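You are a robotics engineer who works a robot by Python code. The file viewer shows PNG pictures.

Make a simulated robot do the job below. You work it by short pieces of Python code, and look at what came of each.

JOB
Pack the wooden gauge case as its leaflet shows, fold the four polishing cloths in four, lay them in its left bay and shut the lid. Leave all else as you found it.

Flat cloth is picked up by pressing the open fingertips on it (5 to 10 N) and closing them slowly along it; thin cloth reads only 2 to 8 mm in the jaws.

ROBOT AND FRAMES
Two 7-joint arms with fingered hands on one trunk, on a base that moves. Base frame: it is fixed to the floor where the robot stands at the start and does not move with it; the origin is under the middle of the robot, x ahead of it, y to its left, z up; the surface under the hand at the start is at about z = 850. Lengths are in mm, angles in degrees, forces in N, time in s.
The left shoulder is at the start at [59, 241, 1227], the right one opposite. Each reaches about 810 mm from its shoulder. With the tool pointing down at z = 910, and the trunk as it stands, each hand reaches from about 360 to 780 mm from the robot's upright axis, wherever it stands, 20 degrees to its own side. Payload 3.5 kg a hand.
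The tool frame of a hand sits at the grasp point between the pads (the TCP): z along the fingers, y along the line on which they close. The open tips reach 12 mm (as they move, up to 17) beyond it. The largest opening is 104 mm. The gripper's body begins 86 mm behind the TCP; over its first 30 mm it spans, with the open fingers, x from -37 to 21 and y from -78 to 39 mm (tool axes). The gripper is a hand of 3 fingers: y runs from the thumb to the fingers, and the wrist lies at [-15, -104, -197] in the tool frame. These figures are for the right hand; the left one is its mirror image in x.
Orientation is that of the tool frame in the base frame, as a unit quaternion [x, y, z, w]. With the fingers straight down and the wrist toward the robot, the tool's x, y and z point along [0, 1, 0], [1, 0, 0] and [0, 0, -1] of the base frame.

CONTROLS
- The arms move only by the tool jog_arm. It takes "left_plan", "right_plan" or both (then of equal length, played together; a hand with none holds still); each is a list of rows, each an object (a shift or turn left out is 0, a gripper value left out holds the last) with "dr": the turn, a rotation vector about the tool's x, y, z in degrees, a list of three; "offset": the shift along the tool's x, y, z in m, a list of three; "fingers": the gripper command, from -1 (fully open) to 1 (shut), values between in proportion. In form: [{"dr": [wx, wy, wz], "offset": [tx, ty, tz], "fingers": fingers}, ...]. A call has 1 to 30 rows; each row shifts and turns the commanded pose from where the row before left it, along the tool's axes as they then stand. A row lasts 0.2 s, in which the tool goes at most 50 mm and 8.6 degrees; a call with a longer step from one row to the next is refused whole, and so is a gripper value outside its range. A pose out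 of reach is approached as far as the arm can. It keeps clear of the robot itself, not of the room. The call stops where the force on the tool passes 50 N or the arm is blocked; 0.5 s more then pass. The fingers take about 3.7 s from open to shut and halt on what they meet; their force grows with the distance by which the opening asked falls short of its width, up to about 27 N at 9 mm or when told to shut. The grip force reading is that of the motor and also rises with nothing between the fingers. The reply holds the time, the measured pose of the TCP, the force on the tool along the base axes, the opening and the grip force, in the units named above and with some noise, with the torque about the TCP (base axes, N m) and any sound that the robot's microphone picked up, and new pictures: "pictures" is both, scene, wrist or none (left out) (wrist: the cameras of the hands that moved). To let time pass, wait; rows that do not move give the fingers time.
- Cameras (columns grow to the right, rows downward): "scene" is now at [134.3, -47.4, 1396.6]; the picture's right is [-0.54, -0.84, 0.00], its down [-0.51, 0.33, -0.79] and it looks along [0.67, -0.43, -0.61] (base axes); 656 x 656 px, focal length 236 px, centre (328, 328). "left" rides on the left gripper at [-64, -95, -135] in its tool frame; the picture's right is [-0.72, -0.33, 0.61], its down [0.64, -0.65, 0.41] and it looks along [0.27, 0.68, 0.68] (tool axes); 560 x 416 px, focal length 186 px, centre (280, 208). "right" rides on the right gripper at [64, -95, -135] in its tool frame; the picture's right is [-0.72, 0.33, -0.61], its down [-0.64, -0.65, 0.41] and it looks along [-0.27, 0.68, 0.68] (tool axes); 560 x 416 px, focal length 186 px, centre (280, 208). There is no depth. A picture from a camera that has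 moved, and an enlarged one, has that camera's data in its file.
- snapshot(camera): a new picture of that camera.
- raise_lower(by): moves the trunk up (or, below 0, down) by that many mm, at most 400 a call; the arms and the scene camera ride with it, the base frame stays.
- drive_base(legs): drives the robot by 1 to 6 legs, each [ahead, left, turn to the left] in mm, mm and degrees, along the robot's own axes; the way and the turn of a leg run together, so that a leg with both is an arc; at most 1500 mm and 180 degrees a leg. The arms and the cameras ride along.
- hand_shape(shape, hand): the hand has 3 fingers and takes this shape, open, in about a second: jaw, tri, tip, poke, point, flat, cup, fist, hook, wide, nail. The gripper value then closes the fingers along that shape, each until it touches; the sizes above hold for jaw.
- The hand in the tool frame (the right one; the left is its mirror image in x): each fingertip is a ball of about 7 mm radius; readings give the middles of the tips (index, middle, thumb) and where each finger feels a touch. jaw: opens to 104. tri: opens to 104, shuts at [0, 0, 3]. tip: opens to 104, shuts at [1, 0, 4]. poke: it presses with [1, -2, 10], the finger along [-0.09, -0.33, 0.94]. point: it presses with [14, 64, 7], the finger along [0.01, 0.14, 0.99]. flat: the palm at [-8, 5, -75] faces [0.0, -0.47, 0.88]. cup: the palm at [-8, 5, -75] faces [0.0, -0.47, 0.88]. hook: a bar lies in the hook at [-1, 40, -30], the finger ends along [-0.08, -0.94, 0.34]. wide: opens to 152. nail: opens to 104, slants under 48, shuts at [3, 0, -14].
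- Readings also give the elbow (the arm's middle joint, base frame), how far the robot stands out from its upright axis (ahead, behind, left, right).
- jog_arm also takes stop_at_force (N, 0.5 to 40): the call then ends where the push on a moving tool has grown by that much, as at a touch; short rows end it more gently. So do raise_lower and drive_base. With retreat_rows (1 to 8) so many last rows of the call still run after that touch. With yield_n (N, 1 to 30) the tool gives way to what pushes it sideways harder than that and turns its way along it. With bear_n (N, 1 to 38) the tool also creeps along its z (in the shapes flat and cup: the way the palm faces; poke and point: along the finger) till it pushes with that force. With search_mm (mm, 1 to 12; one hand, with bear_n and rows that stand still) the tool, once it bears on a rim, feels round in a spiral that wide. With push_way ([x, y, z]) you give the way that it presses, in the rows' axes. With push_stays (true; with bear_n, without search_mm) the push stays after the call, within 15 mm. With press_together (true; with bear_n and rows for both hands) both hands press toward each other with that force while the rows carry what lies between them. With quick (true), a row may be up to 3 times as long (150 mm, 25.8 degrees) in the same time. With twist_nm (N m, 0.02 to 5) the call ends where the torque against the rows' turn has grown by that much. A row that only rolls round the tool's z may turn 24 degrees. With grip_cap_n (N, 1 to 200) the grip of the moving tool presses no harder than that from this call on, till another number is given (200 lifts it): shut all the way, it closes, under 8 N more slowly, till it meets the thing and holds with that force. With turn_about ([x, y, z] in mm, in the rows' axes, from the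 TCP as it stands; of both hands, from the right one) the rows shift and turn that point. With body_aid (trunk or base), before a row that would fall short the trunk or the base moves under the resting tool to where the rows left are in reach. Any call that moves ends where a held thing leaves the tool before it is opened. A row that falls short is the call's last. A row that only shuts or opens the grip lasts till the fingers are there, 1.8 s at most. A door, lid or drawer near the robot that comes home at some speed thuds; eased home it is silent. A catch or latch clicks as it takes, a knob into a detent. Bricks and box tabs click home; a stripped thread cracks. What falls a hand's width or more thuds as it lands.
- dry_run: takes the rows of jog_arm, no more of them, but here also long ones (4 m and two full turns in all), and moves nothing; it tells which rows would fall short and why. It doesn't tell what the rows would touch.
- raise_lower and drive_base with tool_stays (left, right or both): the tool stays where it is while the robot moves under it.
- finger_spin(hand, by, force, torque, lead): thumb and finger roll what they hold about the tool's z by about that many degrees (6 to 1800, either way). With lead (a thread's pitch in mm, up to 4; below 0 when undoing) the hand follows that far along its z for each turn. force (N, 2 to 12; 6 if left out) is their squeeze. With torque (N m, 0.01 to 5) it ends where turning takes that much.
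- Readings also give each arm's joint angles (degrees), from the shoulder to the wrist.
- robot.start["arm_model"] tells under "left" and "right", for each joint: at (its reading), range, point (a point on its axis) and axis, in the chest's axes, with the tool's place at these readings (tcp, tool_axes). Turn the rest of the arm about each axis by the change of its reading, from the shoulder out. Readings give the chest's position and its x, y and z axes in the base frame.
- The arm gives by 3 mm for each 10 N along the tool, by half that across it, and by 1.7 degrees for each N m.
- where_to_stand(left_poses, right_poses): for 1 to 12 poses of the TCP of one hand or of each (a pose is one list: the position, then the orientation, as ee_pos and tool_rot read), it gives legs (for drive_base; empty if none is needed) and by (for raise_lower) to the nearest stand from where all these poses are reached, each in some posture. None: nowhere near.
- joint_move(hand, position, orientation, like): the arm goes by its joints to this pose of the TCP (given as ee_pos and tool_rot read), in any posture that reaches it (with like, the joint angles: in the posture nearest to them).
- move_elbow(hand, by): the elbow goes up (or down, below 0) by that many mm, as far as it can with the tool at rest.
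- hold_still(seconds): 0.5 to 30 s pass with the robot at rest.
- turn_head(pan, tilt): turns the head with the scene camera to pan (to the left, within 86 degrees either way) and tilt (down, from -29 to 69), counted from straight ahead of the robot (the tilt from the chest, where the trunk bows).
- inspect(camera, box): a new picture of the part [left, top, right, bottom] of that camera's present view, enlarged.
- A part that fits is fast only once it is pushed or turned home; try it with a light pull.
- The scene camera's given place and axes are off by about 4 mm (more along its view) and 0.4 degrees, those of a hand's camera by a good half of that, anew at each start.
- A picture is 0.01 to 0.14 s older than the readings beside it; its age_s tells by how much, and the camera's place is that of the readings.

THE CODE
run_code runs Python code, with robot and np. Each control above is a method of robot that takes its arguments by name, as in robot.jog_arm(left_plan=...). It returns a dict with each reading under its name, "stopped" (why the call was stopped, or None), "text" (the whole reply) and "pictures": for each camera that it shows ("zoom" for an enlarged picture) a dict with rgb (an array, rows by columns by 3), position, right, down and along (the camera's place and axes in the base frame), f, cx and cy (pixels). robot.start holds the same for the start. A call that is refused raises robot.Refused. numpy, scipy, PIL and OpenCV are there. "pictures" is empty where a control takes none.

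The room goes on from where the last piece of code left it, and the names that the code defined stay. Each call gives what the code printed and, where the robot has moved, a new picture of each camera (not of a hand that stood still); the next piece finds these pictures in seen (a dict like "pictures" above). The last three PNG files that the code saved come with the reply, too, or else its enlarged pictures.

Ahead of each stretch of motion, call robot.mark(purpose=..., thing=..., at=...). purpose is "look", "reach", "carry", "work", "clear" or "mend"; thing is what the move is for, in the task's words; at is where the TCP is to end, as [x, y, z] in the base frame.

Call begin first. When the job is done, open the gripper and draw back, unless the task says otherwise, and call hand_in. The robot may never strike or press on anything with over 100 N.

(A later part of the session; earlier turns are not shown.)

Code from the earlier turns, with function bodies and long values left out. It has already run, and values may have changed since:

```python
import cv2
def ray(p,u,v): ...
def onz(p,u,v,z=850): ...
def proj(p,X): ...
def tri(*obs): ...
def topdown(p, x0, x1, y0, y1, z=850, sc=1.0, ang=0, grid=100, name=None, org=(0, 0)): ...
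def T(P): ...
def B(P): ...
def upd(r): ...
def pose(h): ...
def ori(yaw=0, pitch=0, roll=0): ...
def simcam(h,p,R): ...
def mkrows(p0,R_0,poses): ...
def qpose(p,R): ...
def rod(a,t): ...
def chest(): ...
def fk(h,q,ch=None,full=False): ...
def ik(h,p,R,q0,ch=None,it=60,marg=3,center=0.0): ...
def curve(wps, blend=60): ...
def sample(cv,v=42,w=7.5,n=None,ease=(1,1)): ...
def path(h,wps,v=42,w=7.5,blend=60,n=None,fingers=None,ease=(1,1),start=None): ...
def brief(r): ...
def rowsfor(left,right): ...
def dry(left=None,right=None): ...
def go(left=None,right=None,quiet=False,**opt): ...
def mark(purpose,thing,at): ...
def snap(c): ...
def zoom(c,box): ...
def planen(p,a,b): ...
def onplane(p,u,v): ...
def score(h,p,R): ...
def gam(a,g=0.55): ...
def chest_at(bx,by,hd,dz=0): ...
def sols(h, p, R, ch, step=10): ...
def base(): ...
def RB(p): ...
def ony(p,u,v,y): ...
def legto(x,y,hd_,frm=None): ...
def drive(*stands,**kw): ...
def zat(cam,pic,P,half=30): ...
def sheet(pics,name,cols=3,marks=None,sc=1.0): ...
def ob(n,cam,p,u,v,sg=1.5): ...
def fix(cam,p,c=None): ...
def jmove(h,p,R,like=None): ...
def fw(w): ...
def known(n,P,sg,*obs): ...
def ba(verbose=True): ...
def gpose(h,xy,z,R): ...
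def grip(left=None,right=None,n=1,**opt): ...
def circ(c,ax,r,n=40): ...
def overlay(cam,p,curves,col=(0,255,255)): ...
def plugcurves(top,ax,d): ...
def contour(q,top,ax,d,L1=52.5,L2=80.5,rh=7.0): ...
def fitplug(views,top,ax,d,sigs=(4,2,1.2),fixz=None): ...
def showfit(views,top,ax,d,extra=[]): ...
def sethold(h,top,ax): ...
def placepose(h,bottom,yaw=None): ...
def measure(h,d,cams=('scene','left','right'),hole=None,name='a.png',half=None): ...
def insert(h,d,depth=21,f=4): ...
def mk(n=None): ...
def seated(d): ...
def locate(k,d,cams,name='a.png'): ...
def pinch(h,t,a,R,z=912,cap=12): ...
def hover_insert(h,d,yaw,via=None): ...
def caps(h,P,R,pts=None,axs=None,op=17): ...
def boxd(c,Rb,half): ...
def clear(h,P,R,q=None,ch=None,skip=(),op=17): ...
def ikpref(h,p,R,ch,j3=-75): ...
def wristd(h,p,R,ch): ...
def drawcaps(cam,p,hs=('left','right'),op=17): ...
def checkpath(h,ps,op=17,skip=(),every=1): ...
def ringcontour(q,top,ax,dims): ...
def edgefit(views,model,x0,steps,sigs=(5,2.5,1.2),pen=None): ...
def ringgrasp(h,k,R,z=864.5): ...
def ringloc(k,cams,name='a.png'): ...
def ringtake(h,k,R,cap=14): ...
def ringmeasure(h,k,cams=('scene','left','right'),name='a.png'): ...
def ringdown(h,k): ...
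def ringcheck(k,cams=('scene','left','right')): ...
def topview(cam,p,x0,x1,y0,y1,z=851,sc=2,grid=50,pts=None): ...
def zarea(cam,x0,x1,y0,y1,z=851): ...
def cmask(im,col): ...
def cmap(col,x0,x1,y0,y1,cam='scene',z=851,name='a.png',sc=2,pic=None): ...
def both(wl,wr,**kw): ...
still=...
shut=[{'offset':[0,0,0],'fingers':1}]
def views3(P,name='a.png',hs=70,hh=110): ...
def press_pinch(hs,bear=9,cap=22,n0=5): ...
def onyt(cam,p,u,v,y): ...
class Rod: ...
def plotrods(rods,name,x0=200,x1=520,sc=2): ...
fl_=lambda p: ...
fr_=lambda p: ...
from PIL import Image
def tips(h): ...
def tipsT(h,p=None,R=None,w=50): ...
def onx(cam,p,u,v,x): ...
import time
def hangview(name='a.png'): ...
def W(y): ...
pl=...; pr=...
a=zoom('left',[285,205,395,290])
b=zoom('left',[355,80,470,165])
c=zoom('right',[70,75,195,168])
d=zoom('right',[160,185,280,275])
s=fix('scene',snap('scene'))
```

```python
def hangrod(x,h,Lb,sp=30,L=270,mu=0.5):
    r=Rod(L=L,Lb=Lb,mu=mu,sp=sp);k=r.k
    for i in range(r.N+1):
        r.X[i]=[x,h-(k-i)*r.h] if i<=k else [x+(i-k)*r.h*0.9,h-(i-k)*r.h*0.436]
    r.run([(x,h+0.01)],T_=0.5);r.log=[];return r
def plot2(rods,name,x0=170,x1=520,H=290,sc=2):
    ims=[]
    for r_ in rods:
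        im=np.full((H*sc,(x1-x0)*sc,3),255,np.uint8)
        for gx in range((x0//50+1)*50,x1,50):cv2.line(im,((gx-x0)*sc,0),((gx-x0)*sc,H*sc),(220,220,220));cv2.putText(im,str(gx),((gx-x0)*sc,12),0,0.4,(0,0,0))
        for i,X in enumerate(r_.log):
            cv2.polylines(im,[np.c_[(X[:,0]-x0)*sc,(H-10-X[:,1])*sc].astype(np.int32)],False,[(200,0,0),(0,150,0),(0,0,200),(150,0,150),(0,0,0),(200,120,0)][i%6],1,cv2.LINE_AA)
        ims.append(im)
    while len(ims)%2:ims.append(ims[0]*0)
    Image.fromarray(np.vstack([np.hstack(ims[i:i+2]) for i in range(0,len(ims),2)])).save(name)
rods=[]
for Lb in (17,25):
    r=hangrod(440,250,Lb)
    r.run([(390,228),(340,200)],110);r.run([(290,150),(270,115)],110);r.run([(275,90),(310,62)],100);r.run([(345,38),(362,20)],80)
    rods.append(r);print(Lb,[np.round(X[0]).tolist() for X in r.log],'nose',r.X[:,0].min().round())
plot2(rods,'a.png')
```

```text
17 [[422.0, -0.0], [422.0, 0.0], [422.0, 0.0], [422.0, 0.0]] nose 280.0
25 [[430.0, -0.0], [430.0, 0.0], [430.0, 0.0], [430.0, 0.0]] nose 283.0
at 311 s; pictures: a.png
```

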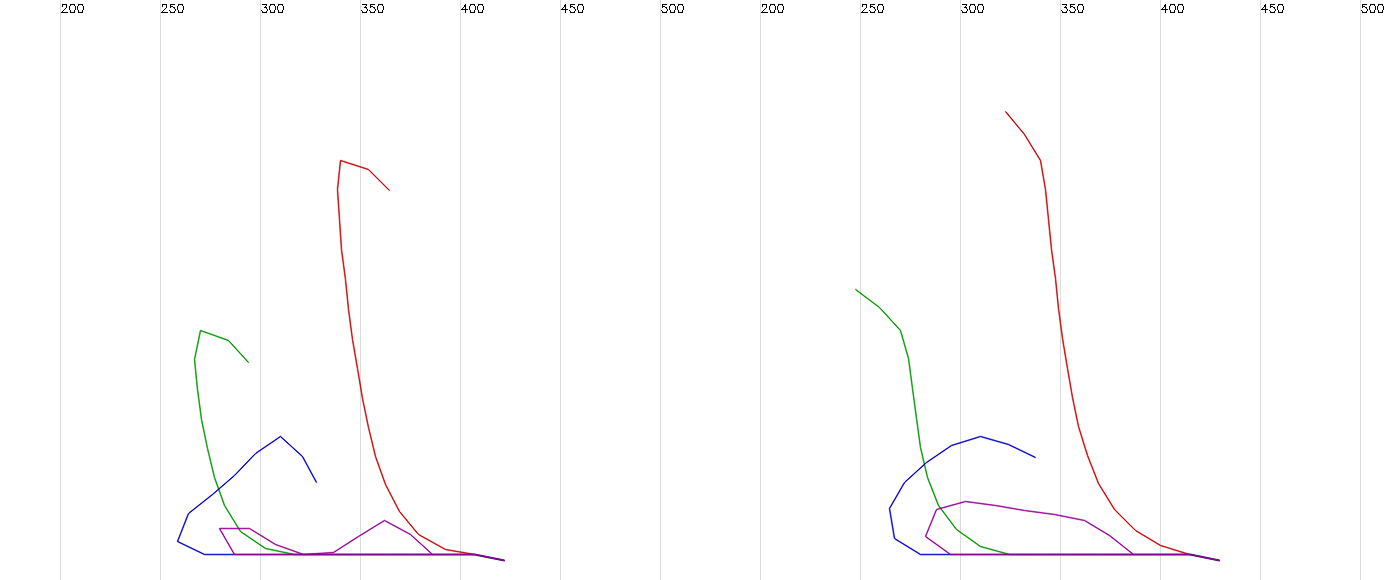

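```python
mark('mend','yellow polishing cloth',(350,209,865))
pl,pr=both([((352,323,905),ori(-1,0)),((352,323,864.2),ori(-1,0))],[((348,95,905),ori(-1,0)),((348,95,865.2),ori(-1,0))],v=22,blend=25,fl=fw(32),fr=fw(32))
if dry(pl,pr):
    go(pl,pr)
    sheet([zoom('left',[240,190,360,280]),zoom('right',[200,190,320,280]),zoom('left',[440,0,560,90]),zoom('right',[0,0,120,90])],'a.png',2)
```

```text
8 rows: every row is in reach
t=312.6 stopped=None
L p=[351.3 323.6 863.9] ori=[-0.9 -0.1  0.1] F=[0.9 1.1 0.9] w=29.6 gf=0.0 jaw q=[83, 29, -104, 99, 35, -65, 88]
R p=[348.5  94.  864.5] ori=[-1.2  0.1 -0.2] F=[0.3 0.  1.2] w=32.3 gf=0.0 jaw q=[69, 35, -87, 103, 29, -73, 78]
left joints allow a turn about the tool's z of: [50.0, -110.0]
right joints allow a turn about the tool's z of: [130.0, -50.0]
at 313 s; pictures: scene, right, left, a.png
```

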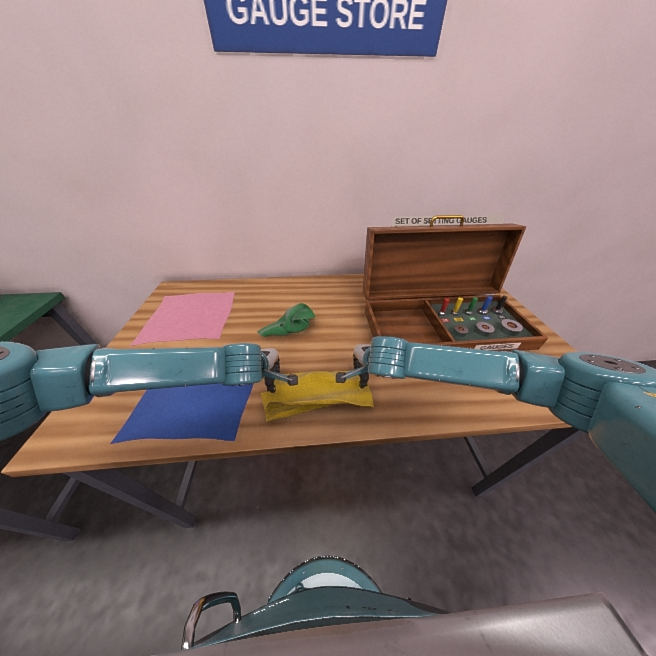

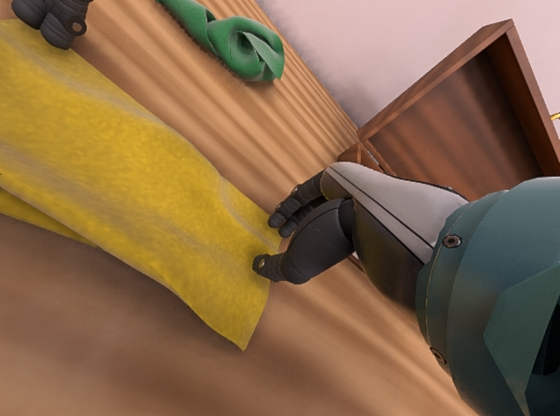

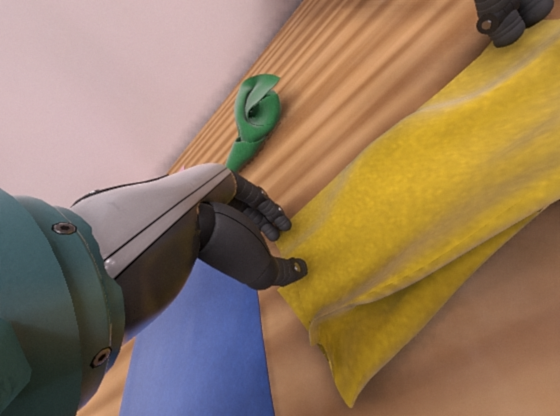

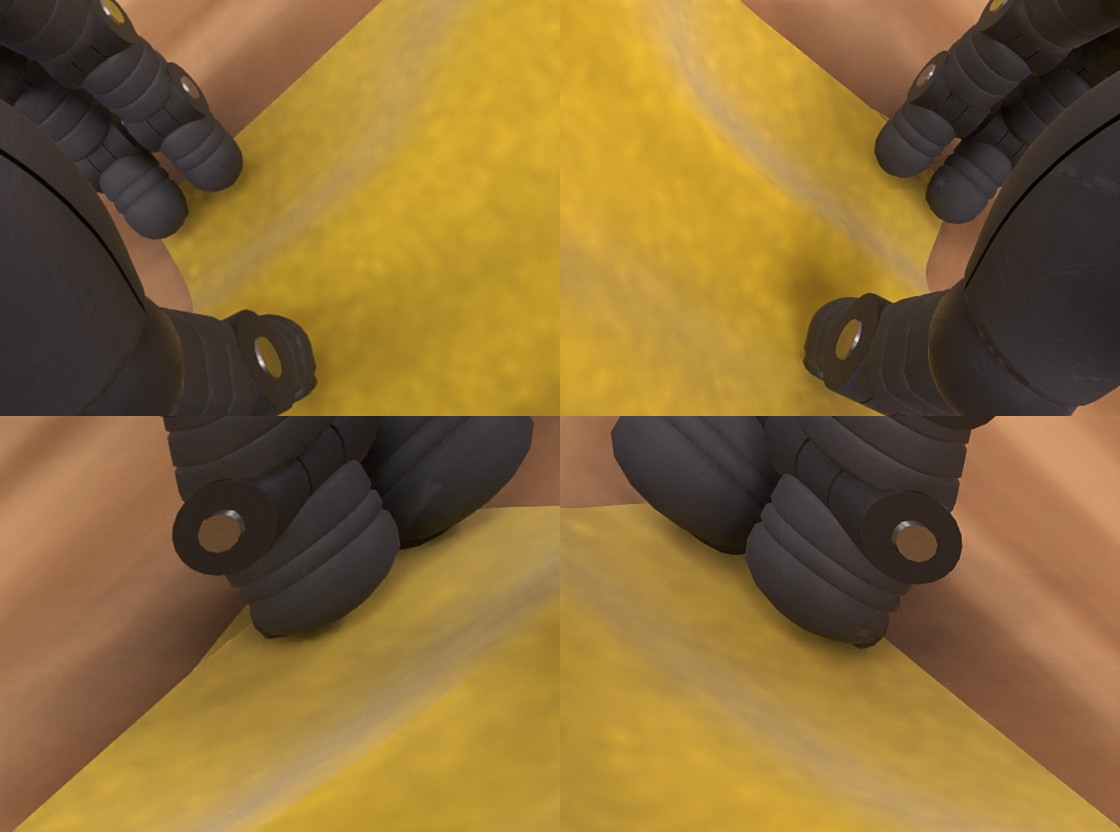

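```python
r=upd(robot.jog_arm(left_plan=shut+still*2,right_plan=shut+still*2,grip_cap_n=20));brief(r)
sheet([zoom('left',[240,190,360,280]),zoom('right',[200,190,320,280]),zoom('left',[440,0,560,90]),zoom('right',[0,0,120,90])],'a.png',2)
```

```text
t=315.1 stopped=None
L p=[351.2 322.6 864.7] ori=[-0.9 -0.1 -0.1] F=[ 0.1 -0.6  3. ] w=0.0 gf=20.2 jaw q=[83, 29, -104, 99, 35, -66, 88]
R p=[348.2  94.3 865.2] ori=[-1.2  0.1 -0.1] F=[0.3 0.6 1.6] w=0.0 gf=19.9 jaw q=[69, 35, -87, 103, 29, -73, 78]
left_mean force: [0.66, 0.38, 2.05]
right_mean force: [0.52, -0.08, 1.18]
left joints allow a turn about the tool's z of: [50.0, -110.0]
right joints allow a turn about the tool's z of: [130.0, -50.0]
at 315 s; pictures: scene, right, left, a.png
```

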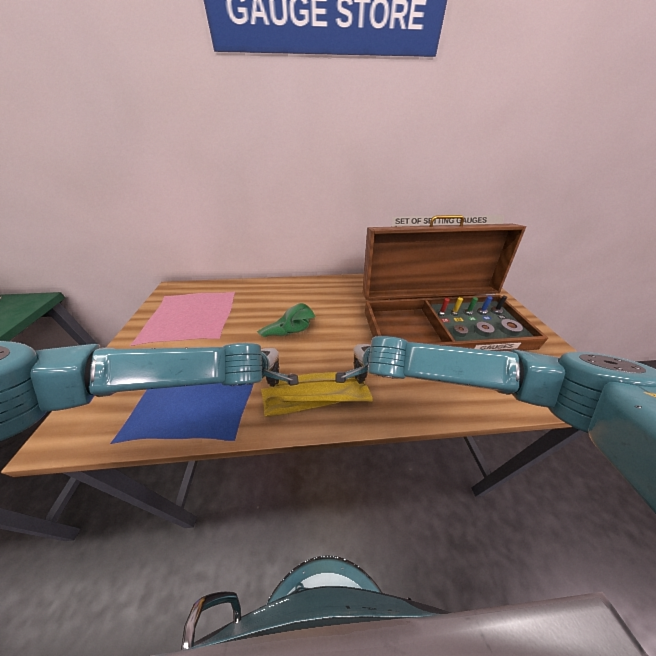

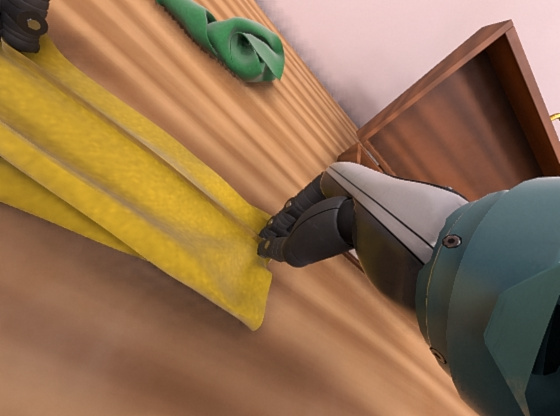

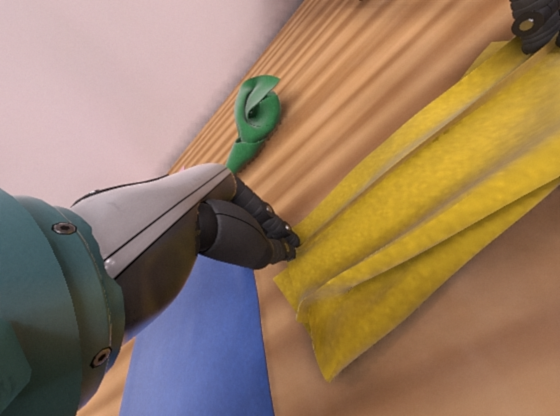

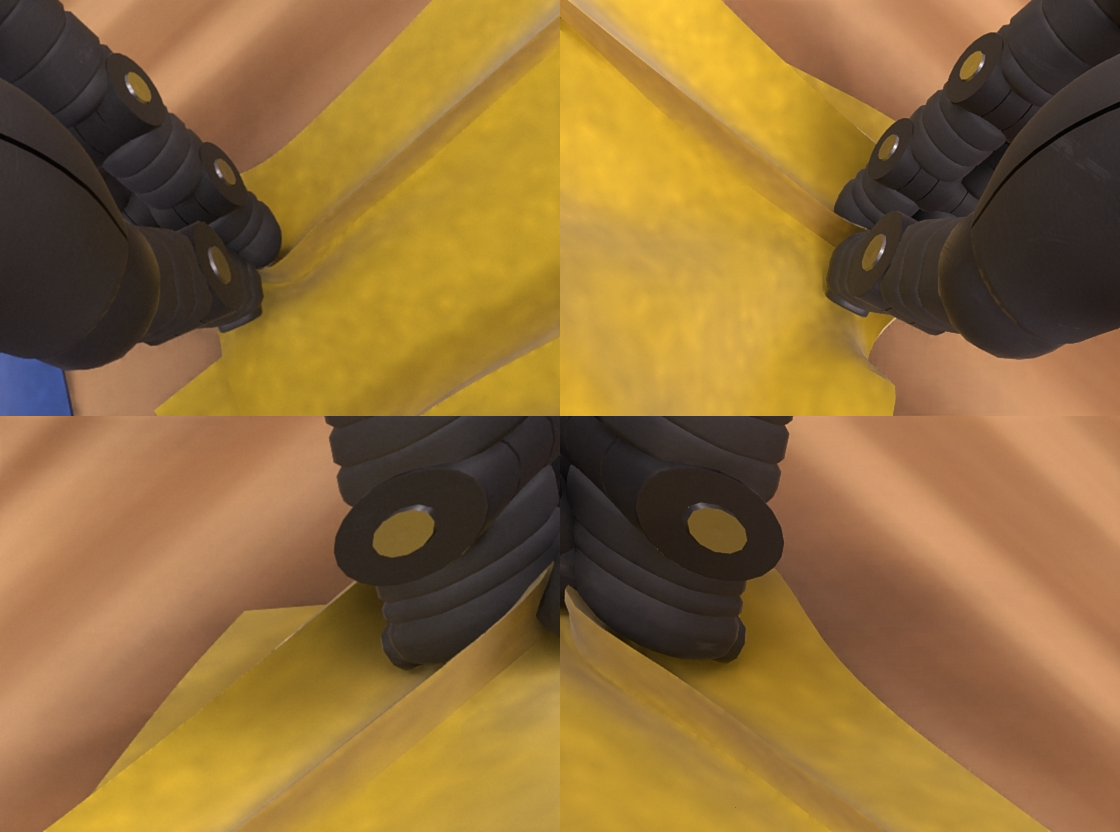

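```python
mark('mend','yellow polishing cloth',(425,209,1118))
pl,pr=both([((350,323,930),ori(0,0)),((370,323.5,1060),ori(0,5)),((425,323.5,1118),ori(0,10))],[((349,94,930),ori(0,0)),((370,93.5,1060),ori(0,5)),((425,93.5,1118),ori(0,10))],v=28,blend=40)
if dry(pl,pr):
    go(pl,pr);time.sleep(2)
    c=(pose('left')[0]+pose('right')[0])/2
    sheet([zat('scene',fix('scene',snap('scene')),c-[0,0,120],80),snap('left'),snap('right')],'a.png',3)
```

```text
12 rows: every row is in reach
t=318.0 stopped=None
L p=[ 425.   323.3 1116.7] ori=[0.  9.8 0.3] F=[ 0.7  0.2 -0.7] w=0.0 gf=20.2 jaw q=[107, 28, -92, 96, 56, -75, 72]
R p=[ 426.   94. 1118.] ori=[ 0.2  9.9 -0.2] F=[ 0.3  1.  -0.2] w=0.0 gf=20.1 jaw q=[94, 33, -74, 99, 48, -84, 63]
left joints allow a turn about the tool's z of: [110.0, -100.0]
right joints allow a turn about the tool's z of: [110.0, -120.0]
at 320 s; pictures: scene, right, left, a.png
```

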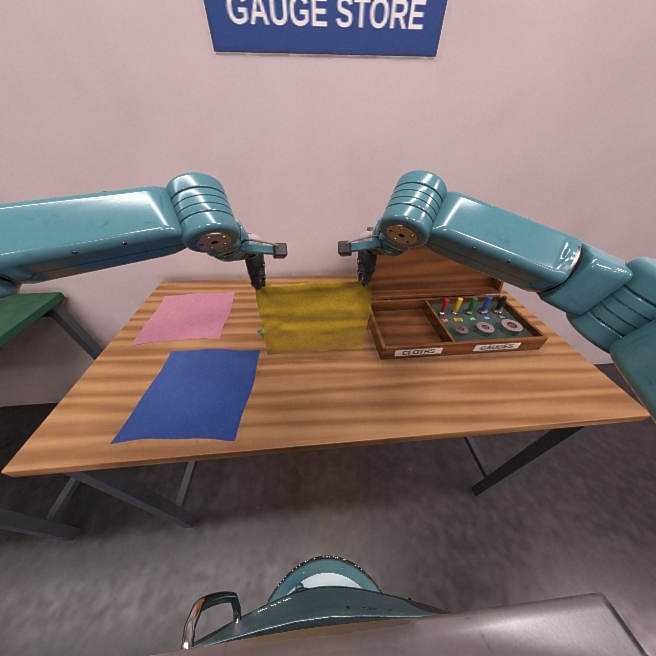

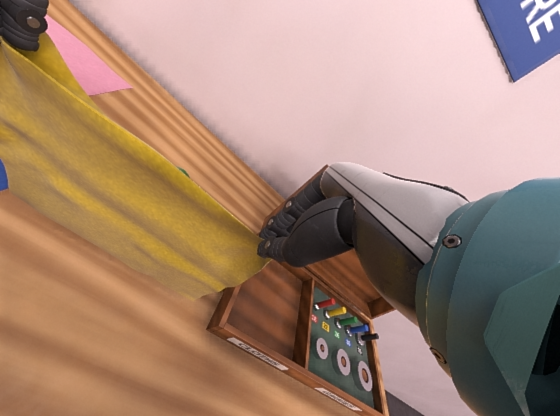

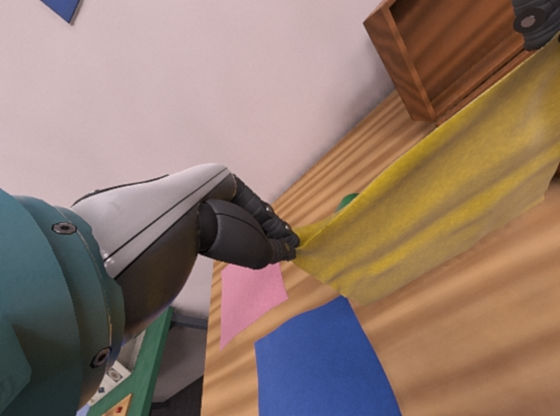

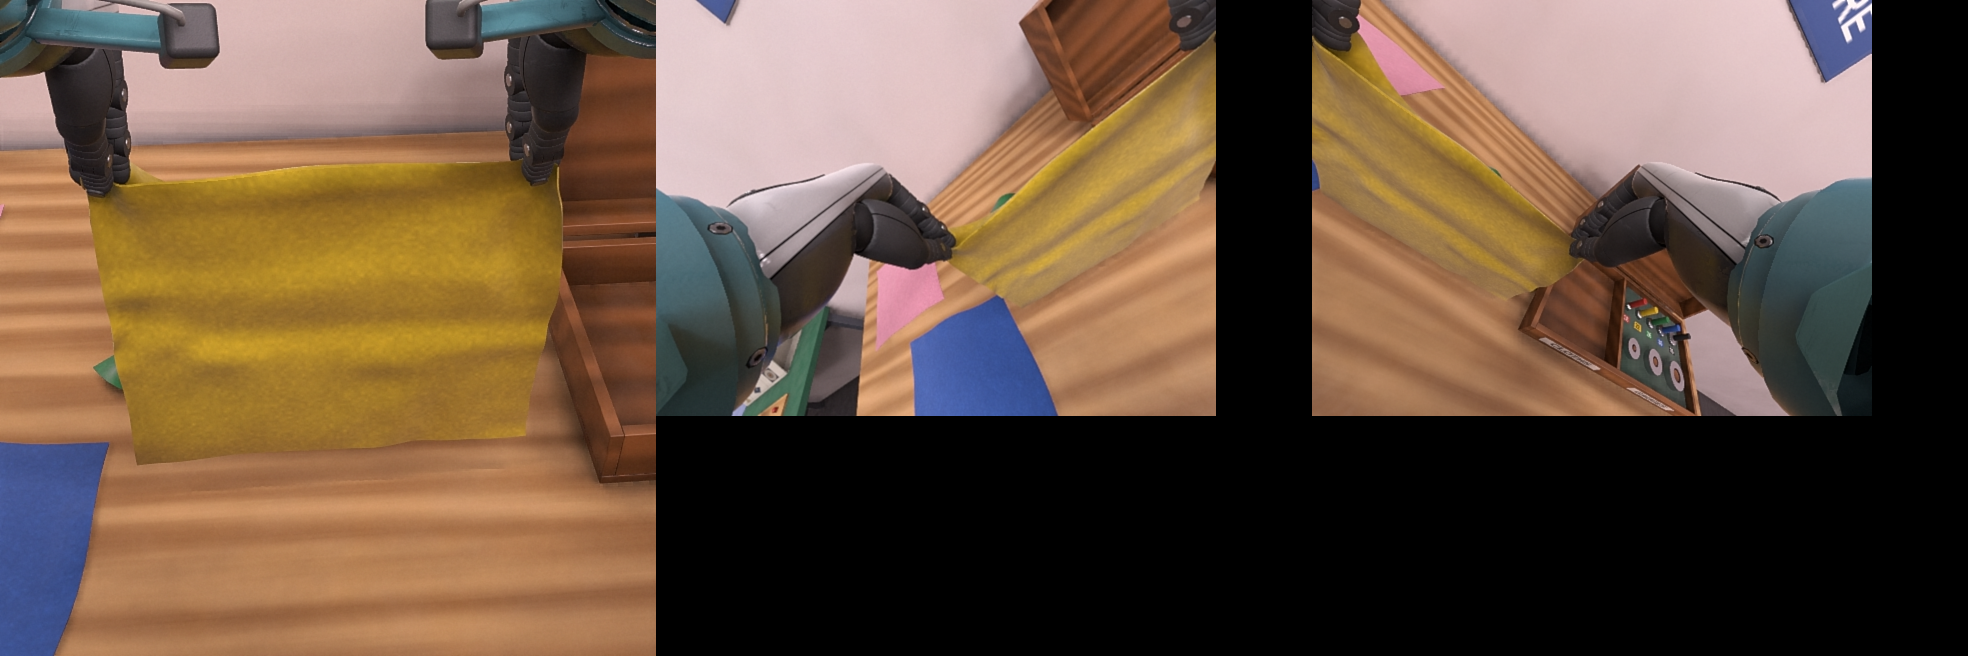

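```python
s=fix('scene',snap('scene'))
ps=zat('scene',s,(425,340,900),20);ps2=zat('scene',s,(425,80,900),20)
pl_=zoom('left',[310,265,400,332]);pr_=zoom('right',[155,260,245,327])
sheet([ps,ps2,pl_,pr_],'a.png',2)
```

```text
at 321 s; pictures: a.png
```

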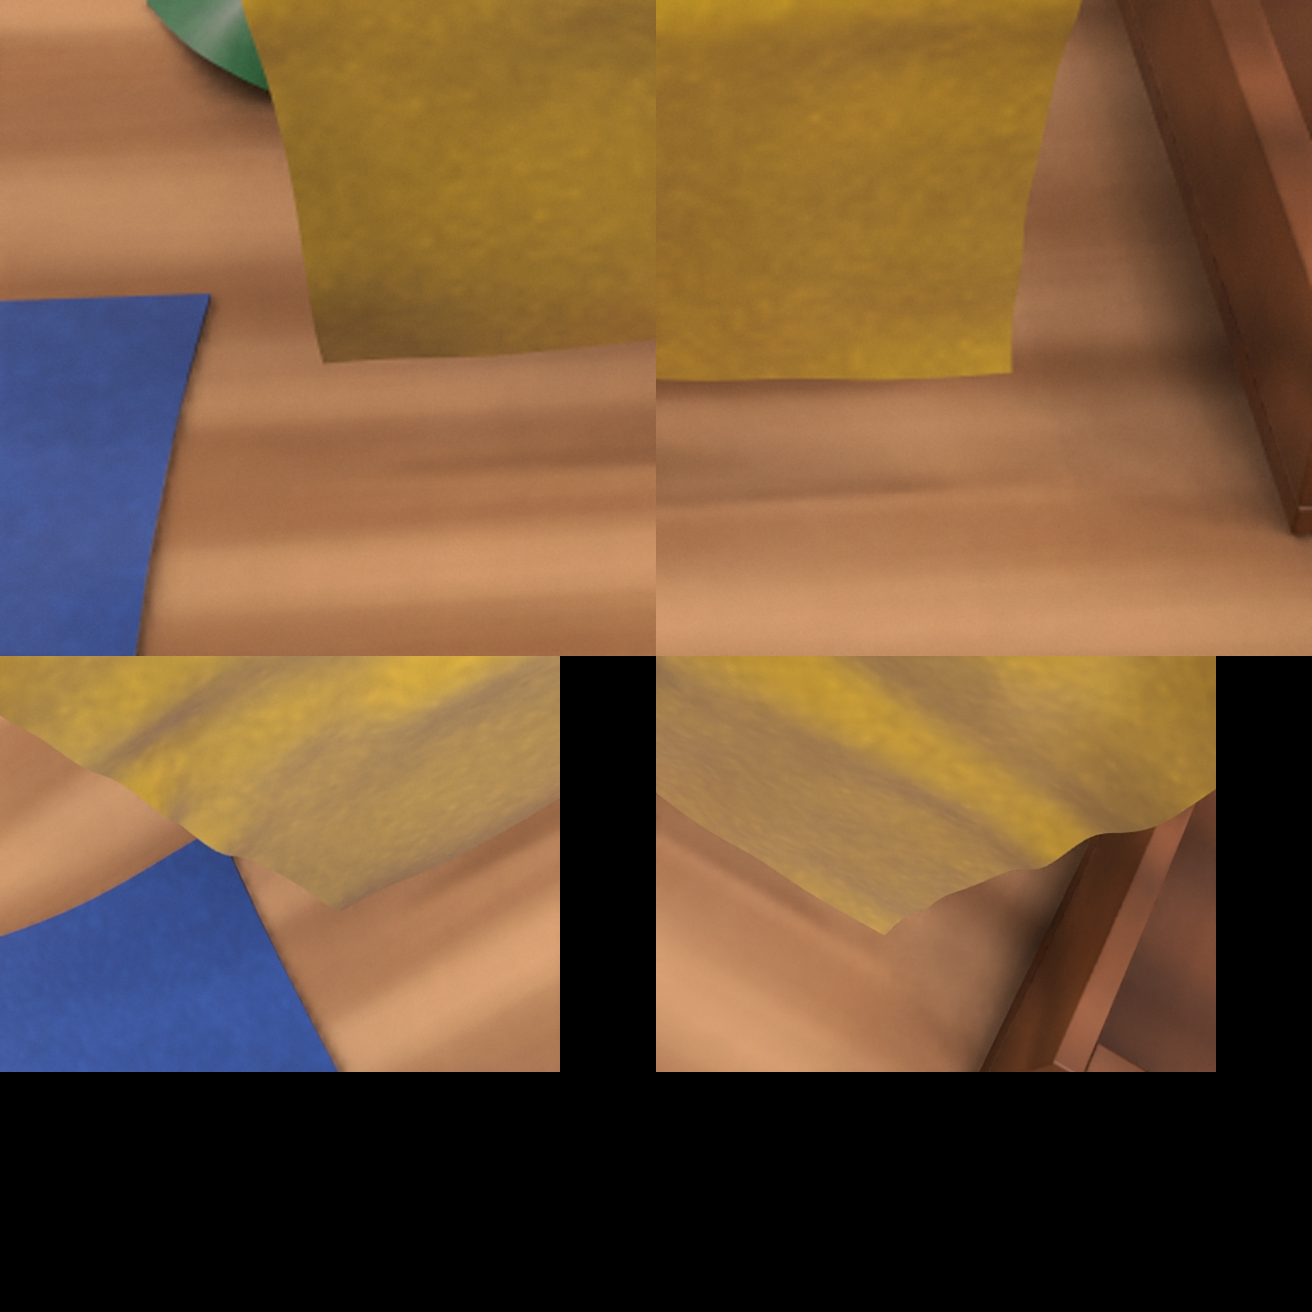

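```python
X1,e=tri((fix('scene',ps),323,362),(fix('left',pl_),341,911-656));X1=T(X1);print('NL',X1,e)
X2,e=tri((fix('scene',ps2),1012-656,372),(fix('right',pr_),885-656,935-656));X2=T(X2);print('NR',X2,e)
Lh=1117-(X1[2]+X2[2])/2;print('hanging length below TCP',Lh)
```

```text
NL [432.3 345.9 885.2] [1.4, 1.4]
NR [424.9  75.1 888.7] [0.4, 0.4]
hanging length below TCP 230.03998377366736
at 321 s; pictures: none, as the robot has not moved
```

```python
mark('work','yellow polishing cloth',(260,209,965))
def W(y): return [((412,y,1080),ori(0,10)),((368,y,1060),None),((320,y,1030),ori(0,12)),((272,y,985),None),((260,y,965),ori(0,15))]
pl,pr=both(W(323.5),W(93.5),v=22,blend=20)
if dry(pl,pr):
    go(pl,pr)
    C,P,p=cmap('yellow',190,470,30,400,name='c.png')
    views3((320,205,860),'a.png',hs=90)
```

```text
13 rows: every row is in reach
t=323.6 stopped=None
L p=[259.8 323.  964.9] ori=[ 0.1 15.1 -0.1] F=[-0.2  0.7 -0.3] w=0.0 gf=19.5 jaw q=[90, 34, -108, 135, 21, -94, 107]
R p=[259.2  94.1 964.2] ori=[-0.2 15.2 -0.1] F=[1.2 0.7 0.5] w=0.0 gf=19.7 jaw q=[73, 42, -91, 138, 14, -96, 92]
left joints allow a turn about the tool's z of: [80.0, -60.0]
right joints allow a turn about the tool's z of: [20.0, -270.0]
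yellow area 19694 {'FL': [408.0, 344.0], 'FR': [402.0, 77.0], 'NL': [324.0, 341.0], 'NR': [330.0, 81.0]}
at 324 s; pictures: scene, right, left, c.png, a.png
```

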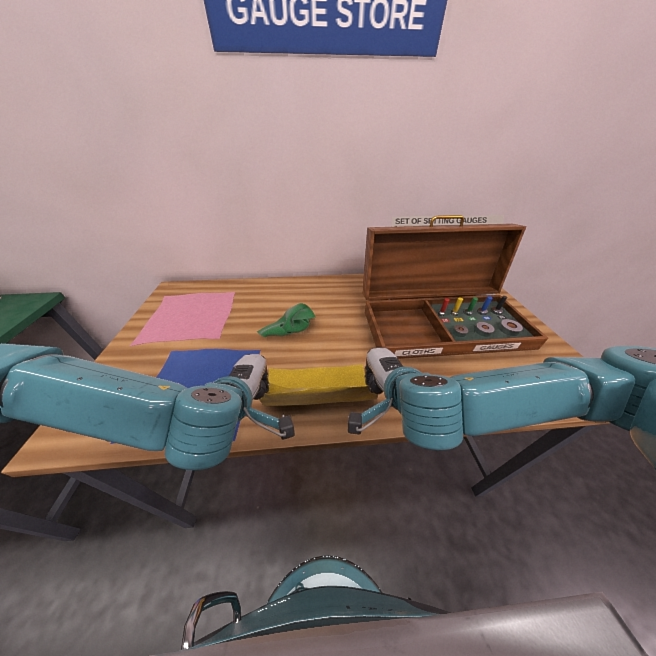

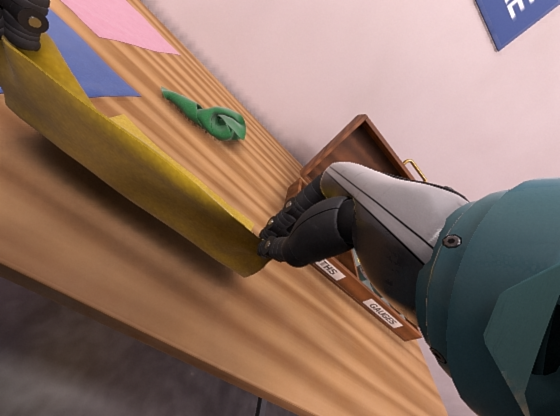

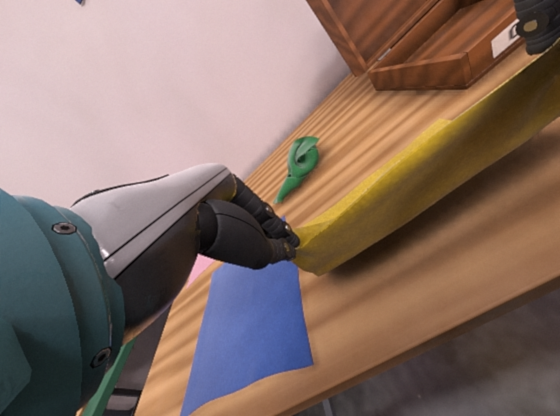

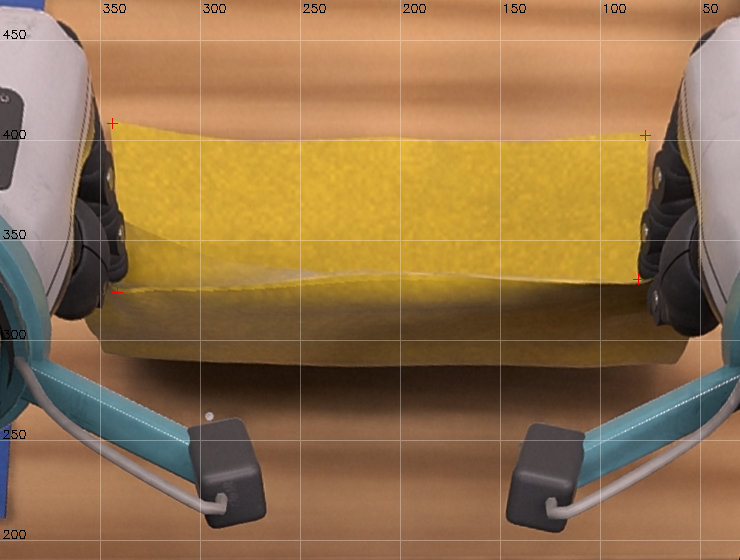

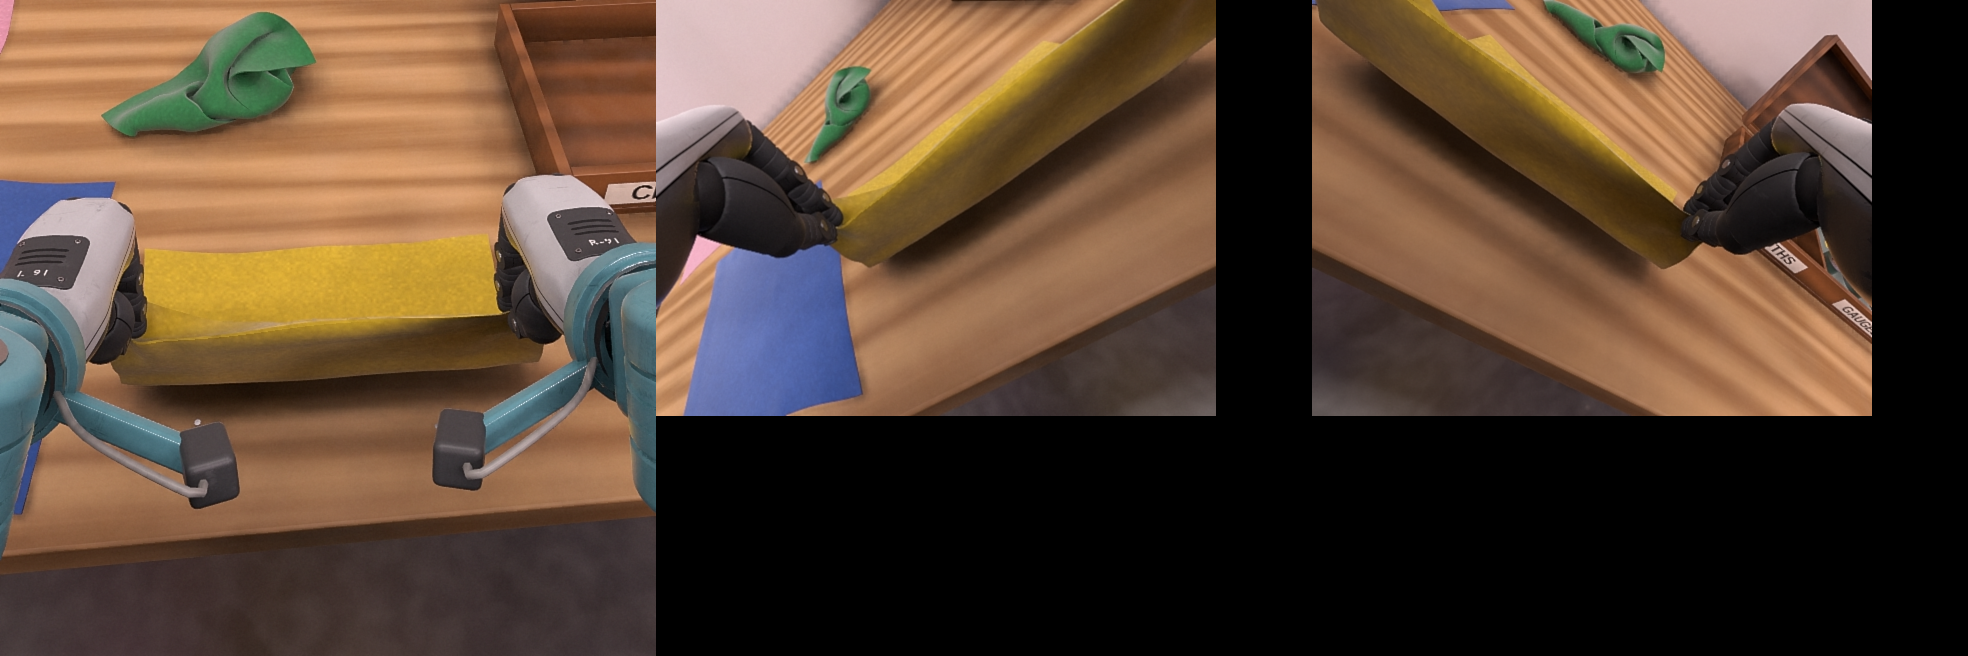

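```python
mark('work','yellow polishing cloth',(369,209,877))
def W(y,dx): return [((268,y,942),ori(0,20)),((310,y,922),ori(0,27)),((350+dx,y,900),ori(0,33)),((366+dx,y,890),ori(0,35))]
pl,pr=both(W(324.5,2),W(94.5,-1),v=20,blend=20)
if dry(pl,pr):
    checkpath('right',pl and pr)
    go(pl,pr)
    C,P,p=cmap('yellow',190,470,30,400,name='c.png')
    views3((340,205,860),'a.png',hs=80)
```

```text
9 rows: every row is in reach
((11.8, 'thumb/table'), np.float64(0.1)) max ik err 0.1 [  65.   37. -100.  110.  -20.  -77.  104.]
t=326.0 stopped=None
L p=[369.2 325.  889.4] ori=[ 0.1 35.2  0.1] F=[-1.9 -0.2  0.5] w=0.0 gf=20.1 jaw q=[79, 27, -118, 106, -12, -82, 116]
R p=[365.9  95.4 889.9] ori=[ 0.1 34.7 -0.2] F=[0.3 1.4 0.2] w=0.0 gf=19.6 jaw q=[64, 37, -99, 110, -20, -77, 103]
left joints allow a turn about the tool's z of: [340.0, -100.0]
right joints allow a turn about the tool's z of: [130.0, -340.0]
yellow area 10217 {'FL': [391.0, 325.0], 'FR': [389.0, 97.0], 'NL': [350.0, 328.0], 'NR': [339.0, 89.0]}
at 326 s; pictures: scene, right, left, c.png, a.png
```

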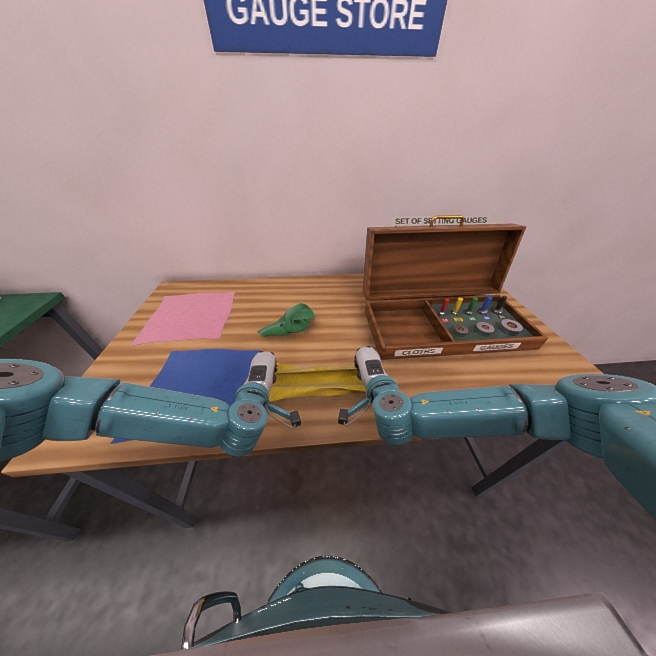

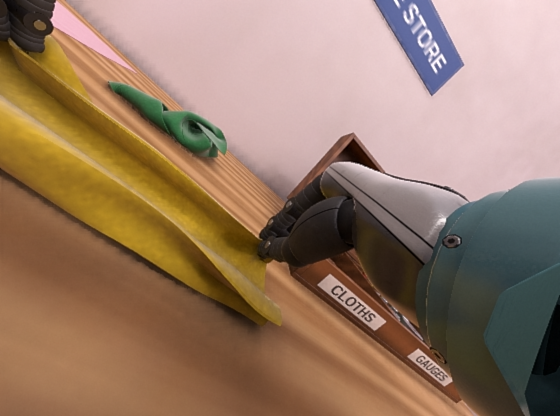

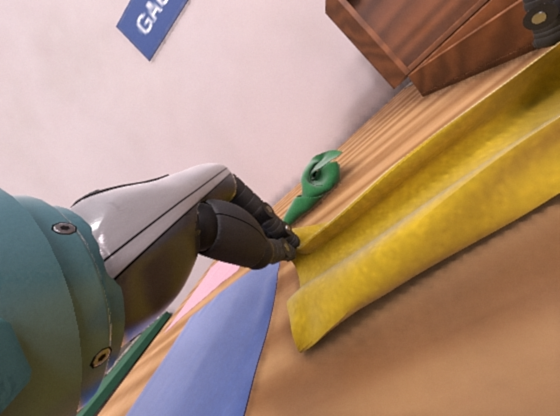

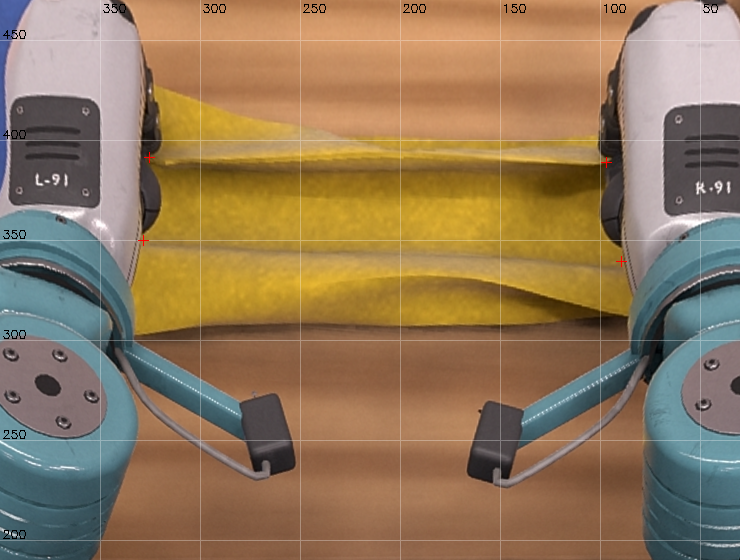

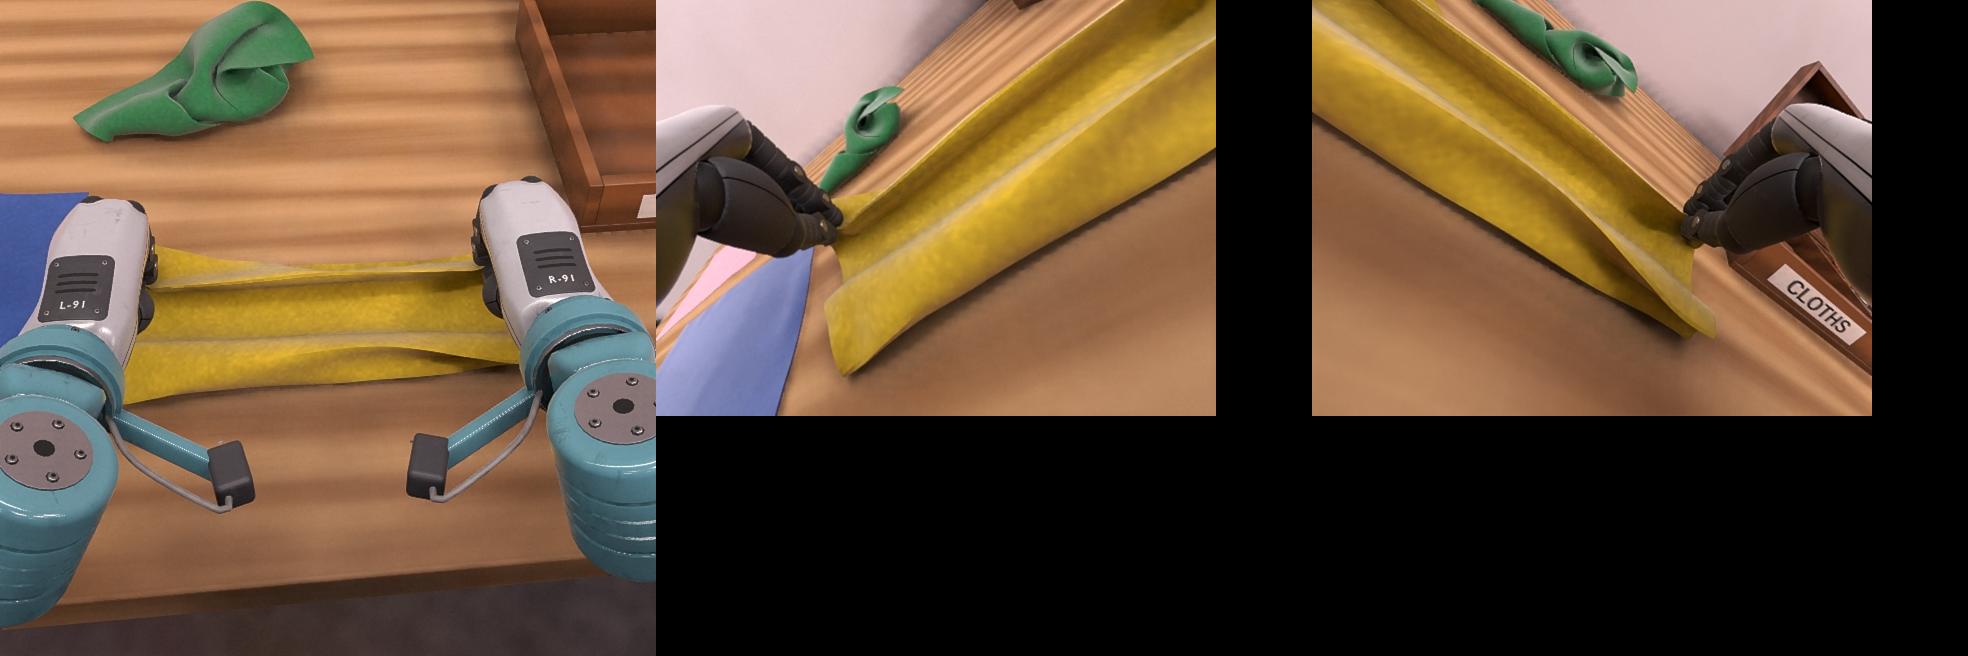

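```python
pL=snap('left');pR=snap('right')
a=zoom('left',[260,200,440,360]);b=zoom('right',[130,190,310,350]);c=zoom('left',[400,0,560,230]);d=zoom('right',[0,0,170,220])
sheet([a,b,c,d],'a.png',2)
print([x['rgb'].shape for x in (a,b,c,d)])
```

```text
[(416, 560, 3), (416, 560, 3), (416, 560, 3), (416, 560, 3)]
at 326 s; pictures: a.png
```

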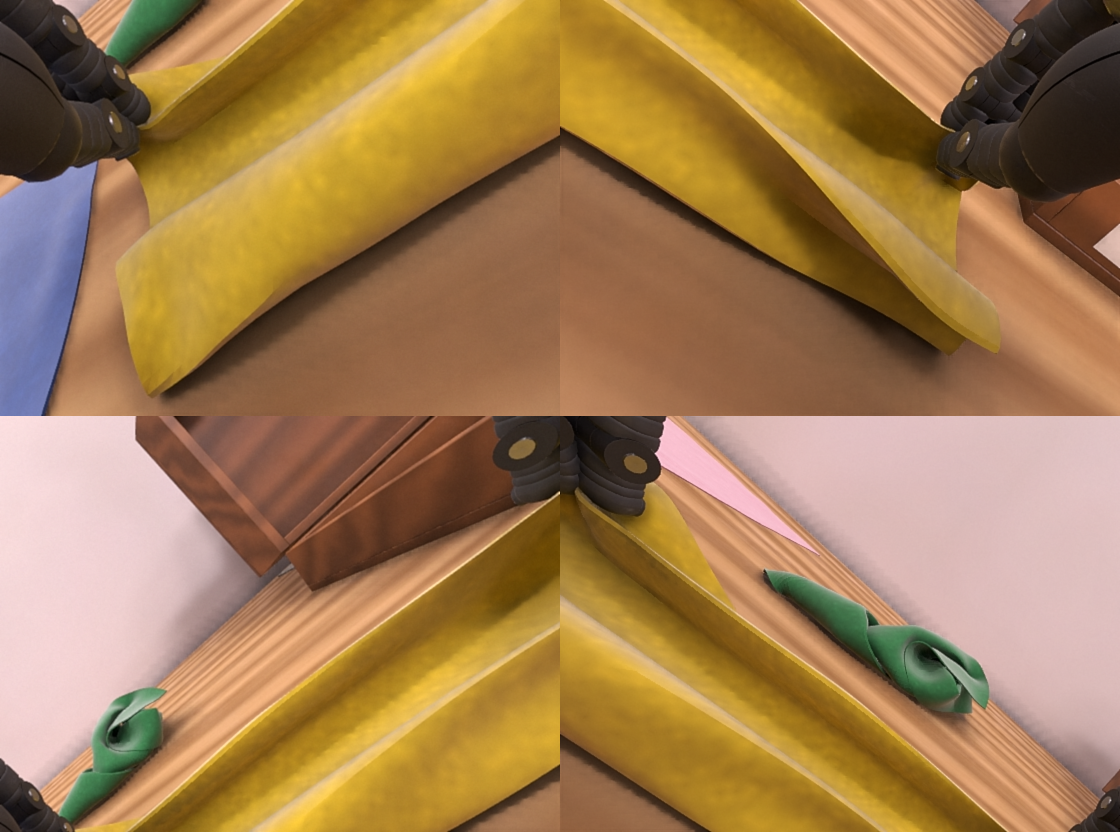

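```python
for uv in [(135,165),(150,222),(128,245),(116,265),(126,345),(148,396)]: print('L',uv,onyt('left',a,*uv,343))
for uv in [(962,192),(955,265),(990,300),(1000,350),(965,340),(950,355)]: print('R',uv,onyt('right',b,uv[0]-560,uv[1],75))
print(T(fix('left',a)['position']))
```

```text
L (135, 165) [392.6 343.  859. ]
L (150, 222) [366.3 343.  850.1]
L (128, 245) [345.3 343.  861.1]
L (116, 265) [333.  343.  865.9]
L (126, 345) [310.8 343.  860.3]
L (148, 396) [302.8 343.  851.9]
R (962, 192) [379.9  75.  861.7]
R (955, 265) [342.8  75.  857.2]
R (990, 300) [316.8  75.  871.9]
R (1000, 350) [299.7  75.  873.7]
R (965, 340) [311.1  75.  861.1]
R (950, 355) [310.5  75.  855. ]
[216.  260.2 944.6]
at 326 s; pictures: none, as the robot has not moved
```

```python
import copy
rods=[]
for Lb in (17,24):
    r=hangrod(425,267,Lb,sp=30,L=262)
    r.run([(412,230),(368,210),(320,180),(272,135),(260,115)],110)
    r2=copy.deepcopy(r)
    r.run([(268,92),(310,72)],100);r.run([(350,50),(367,40)],80)
    rods.append(r);print('as done',Lb,r.X[0].round(),'nose',r.X[:,0].min().round())
    r2.run([(232,72)],100);r2.run([(280,62)],100);r2.run([(330,48)],100);r2.run([(367,36),(370,26)],80)
    rods.append(r2);print('new',Lb,r2.X[0].round(),'nose',r2.X[:,0].min().round())
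plot2(rods,'a.png',H=140)
```

```text
as done 17 [421.   0.] nose 290.0
new 17 [421.   0.] nose 290.0
as done 24 [422.  -0.] nose 285.0
new 24 [422.  -0.] nose 286.0
at 326 s; pictures: a.png
```

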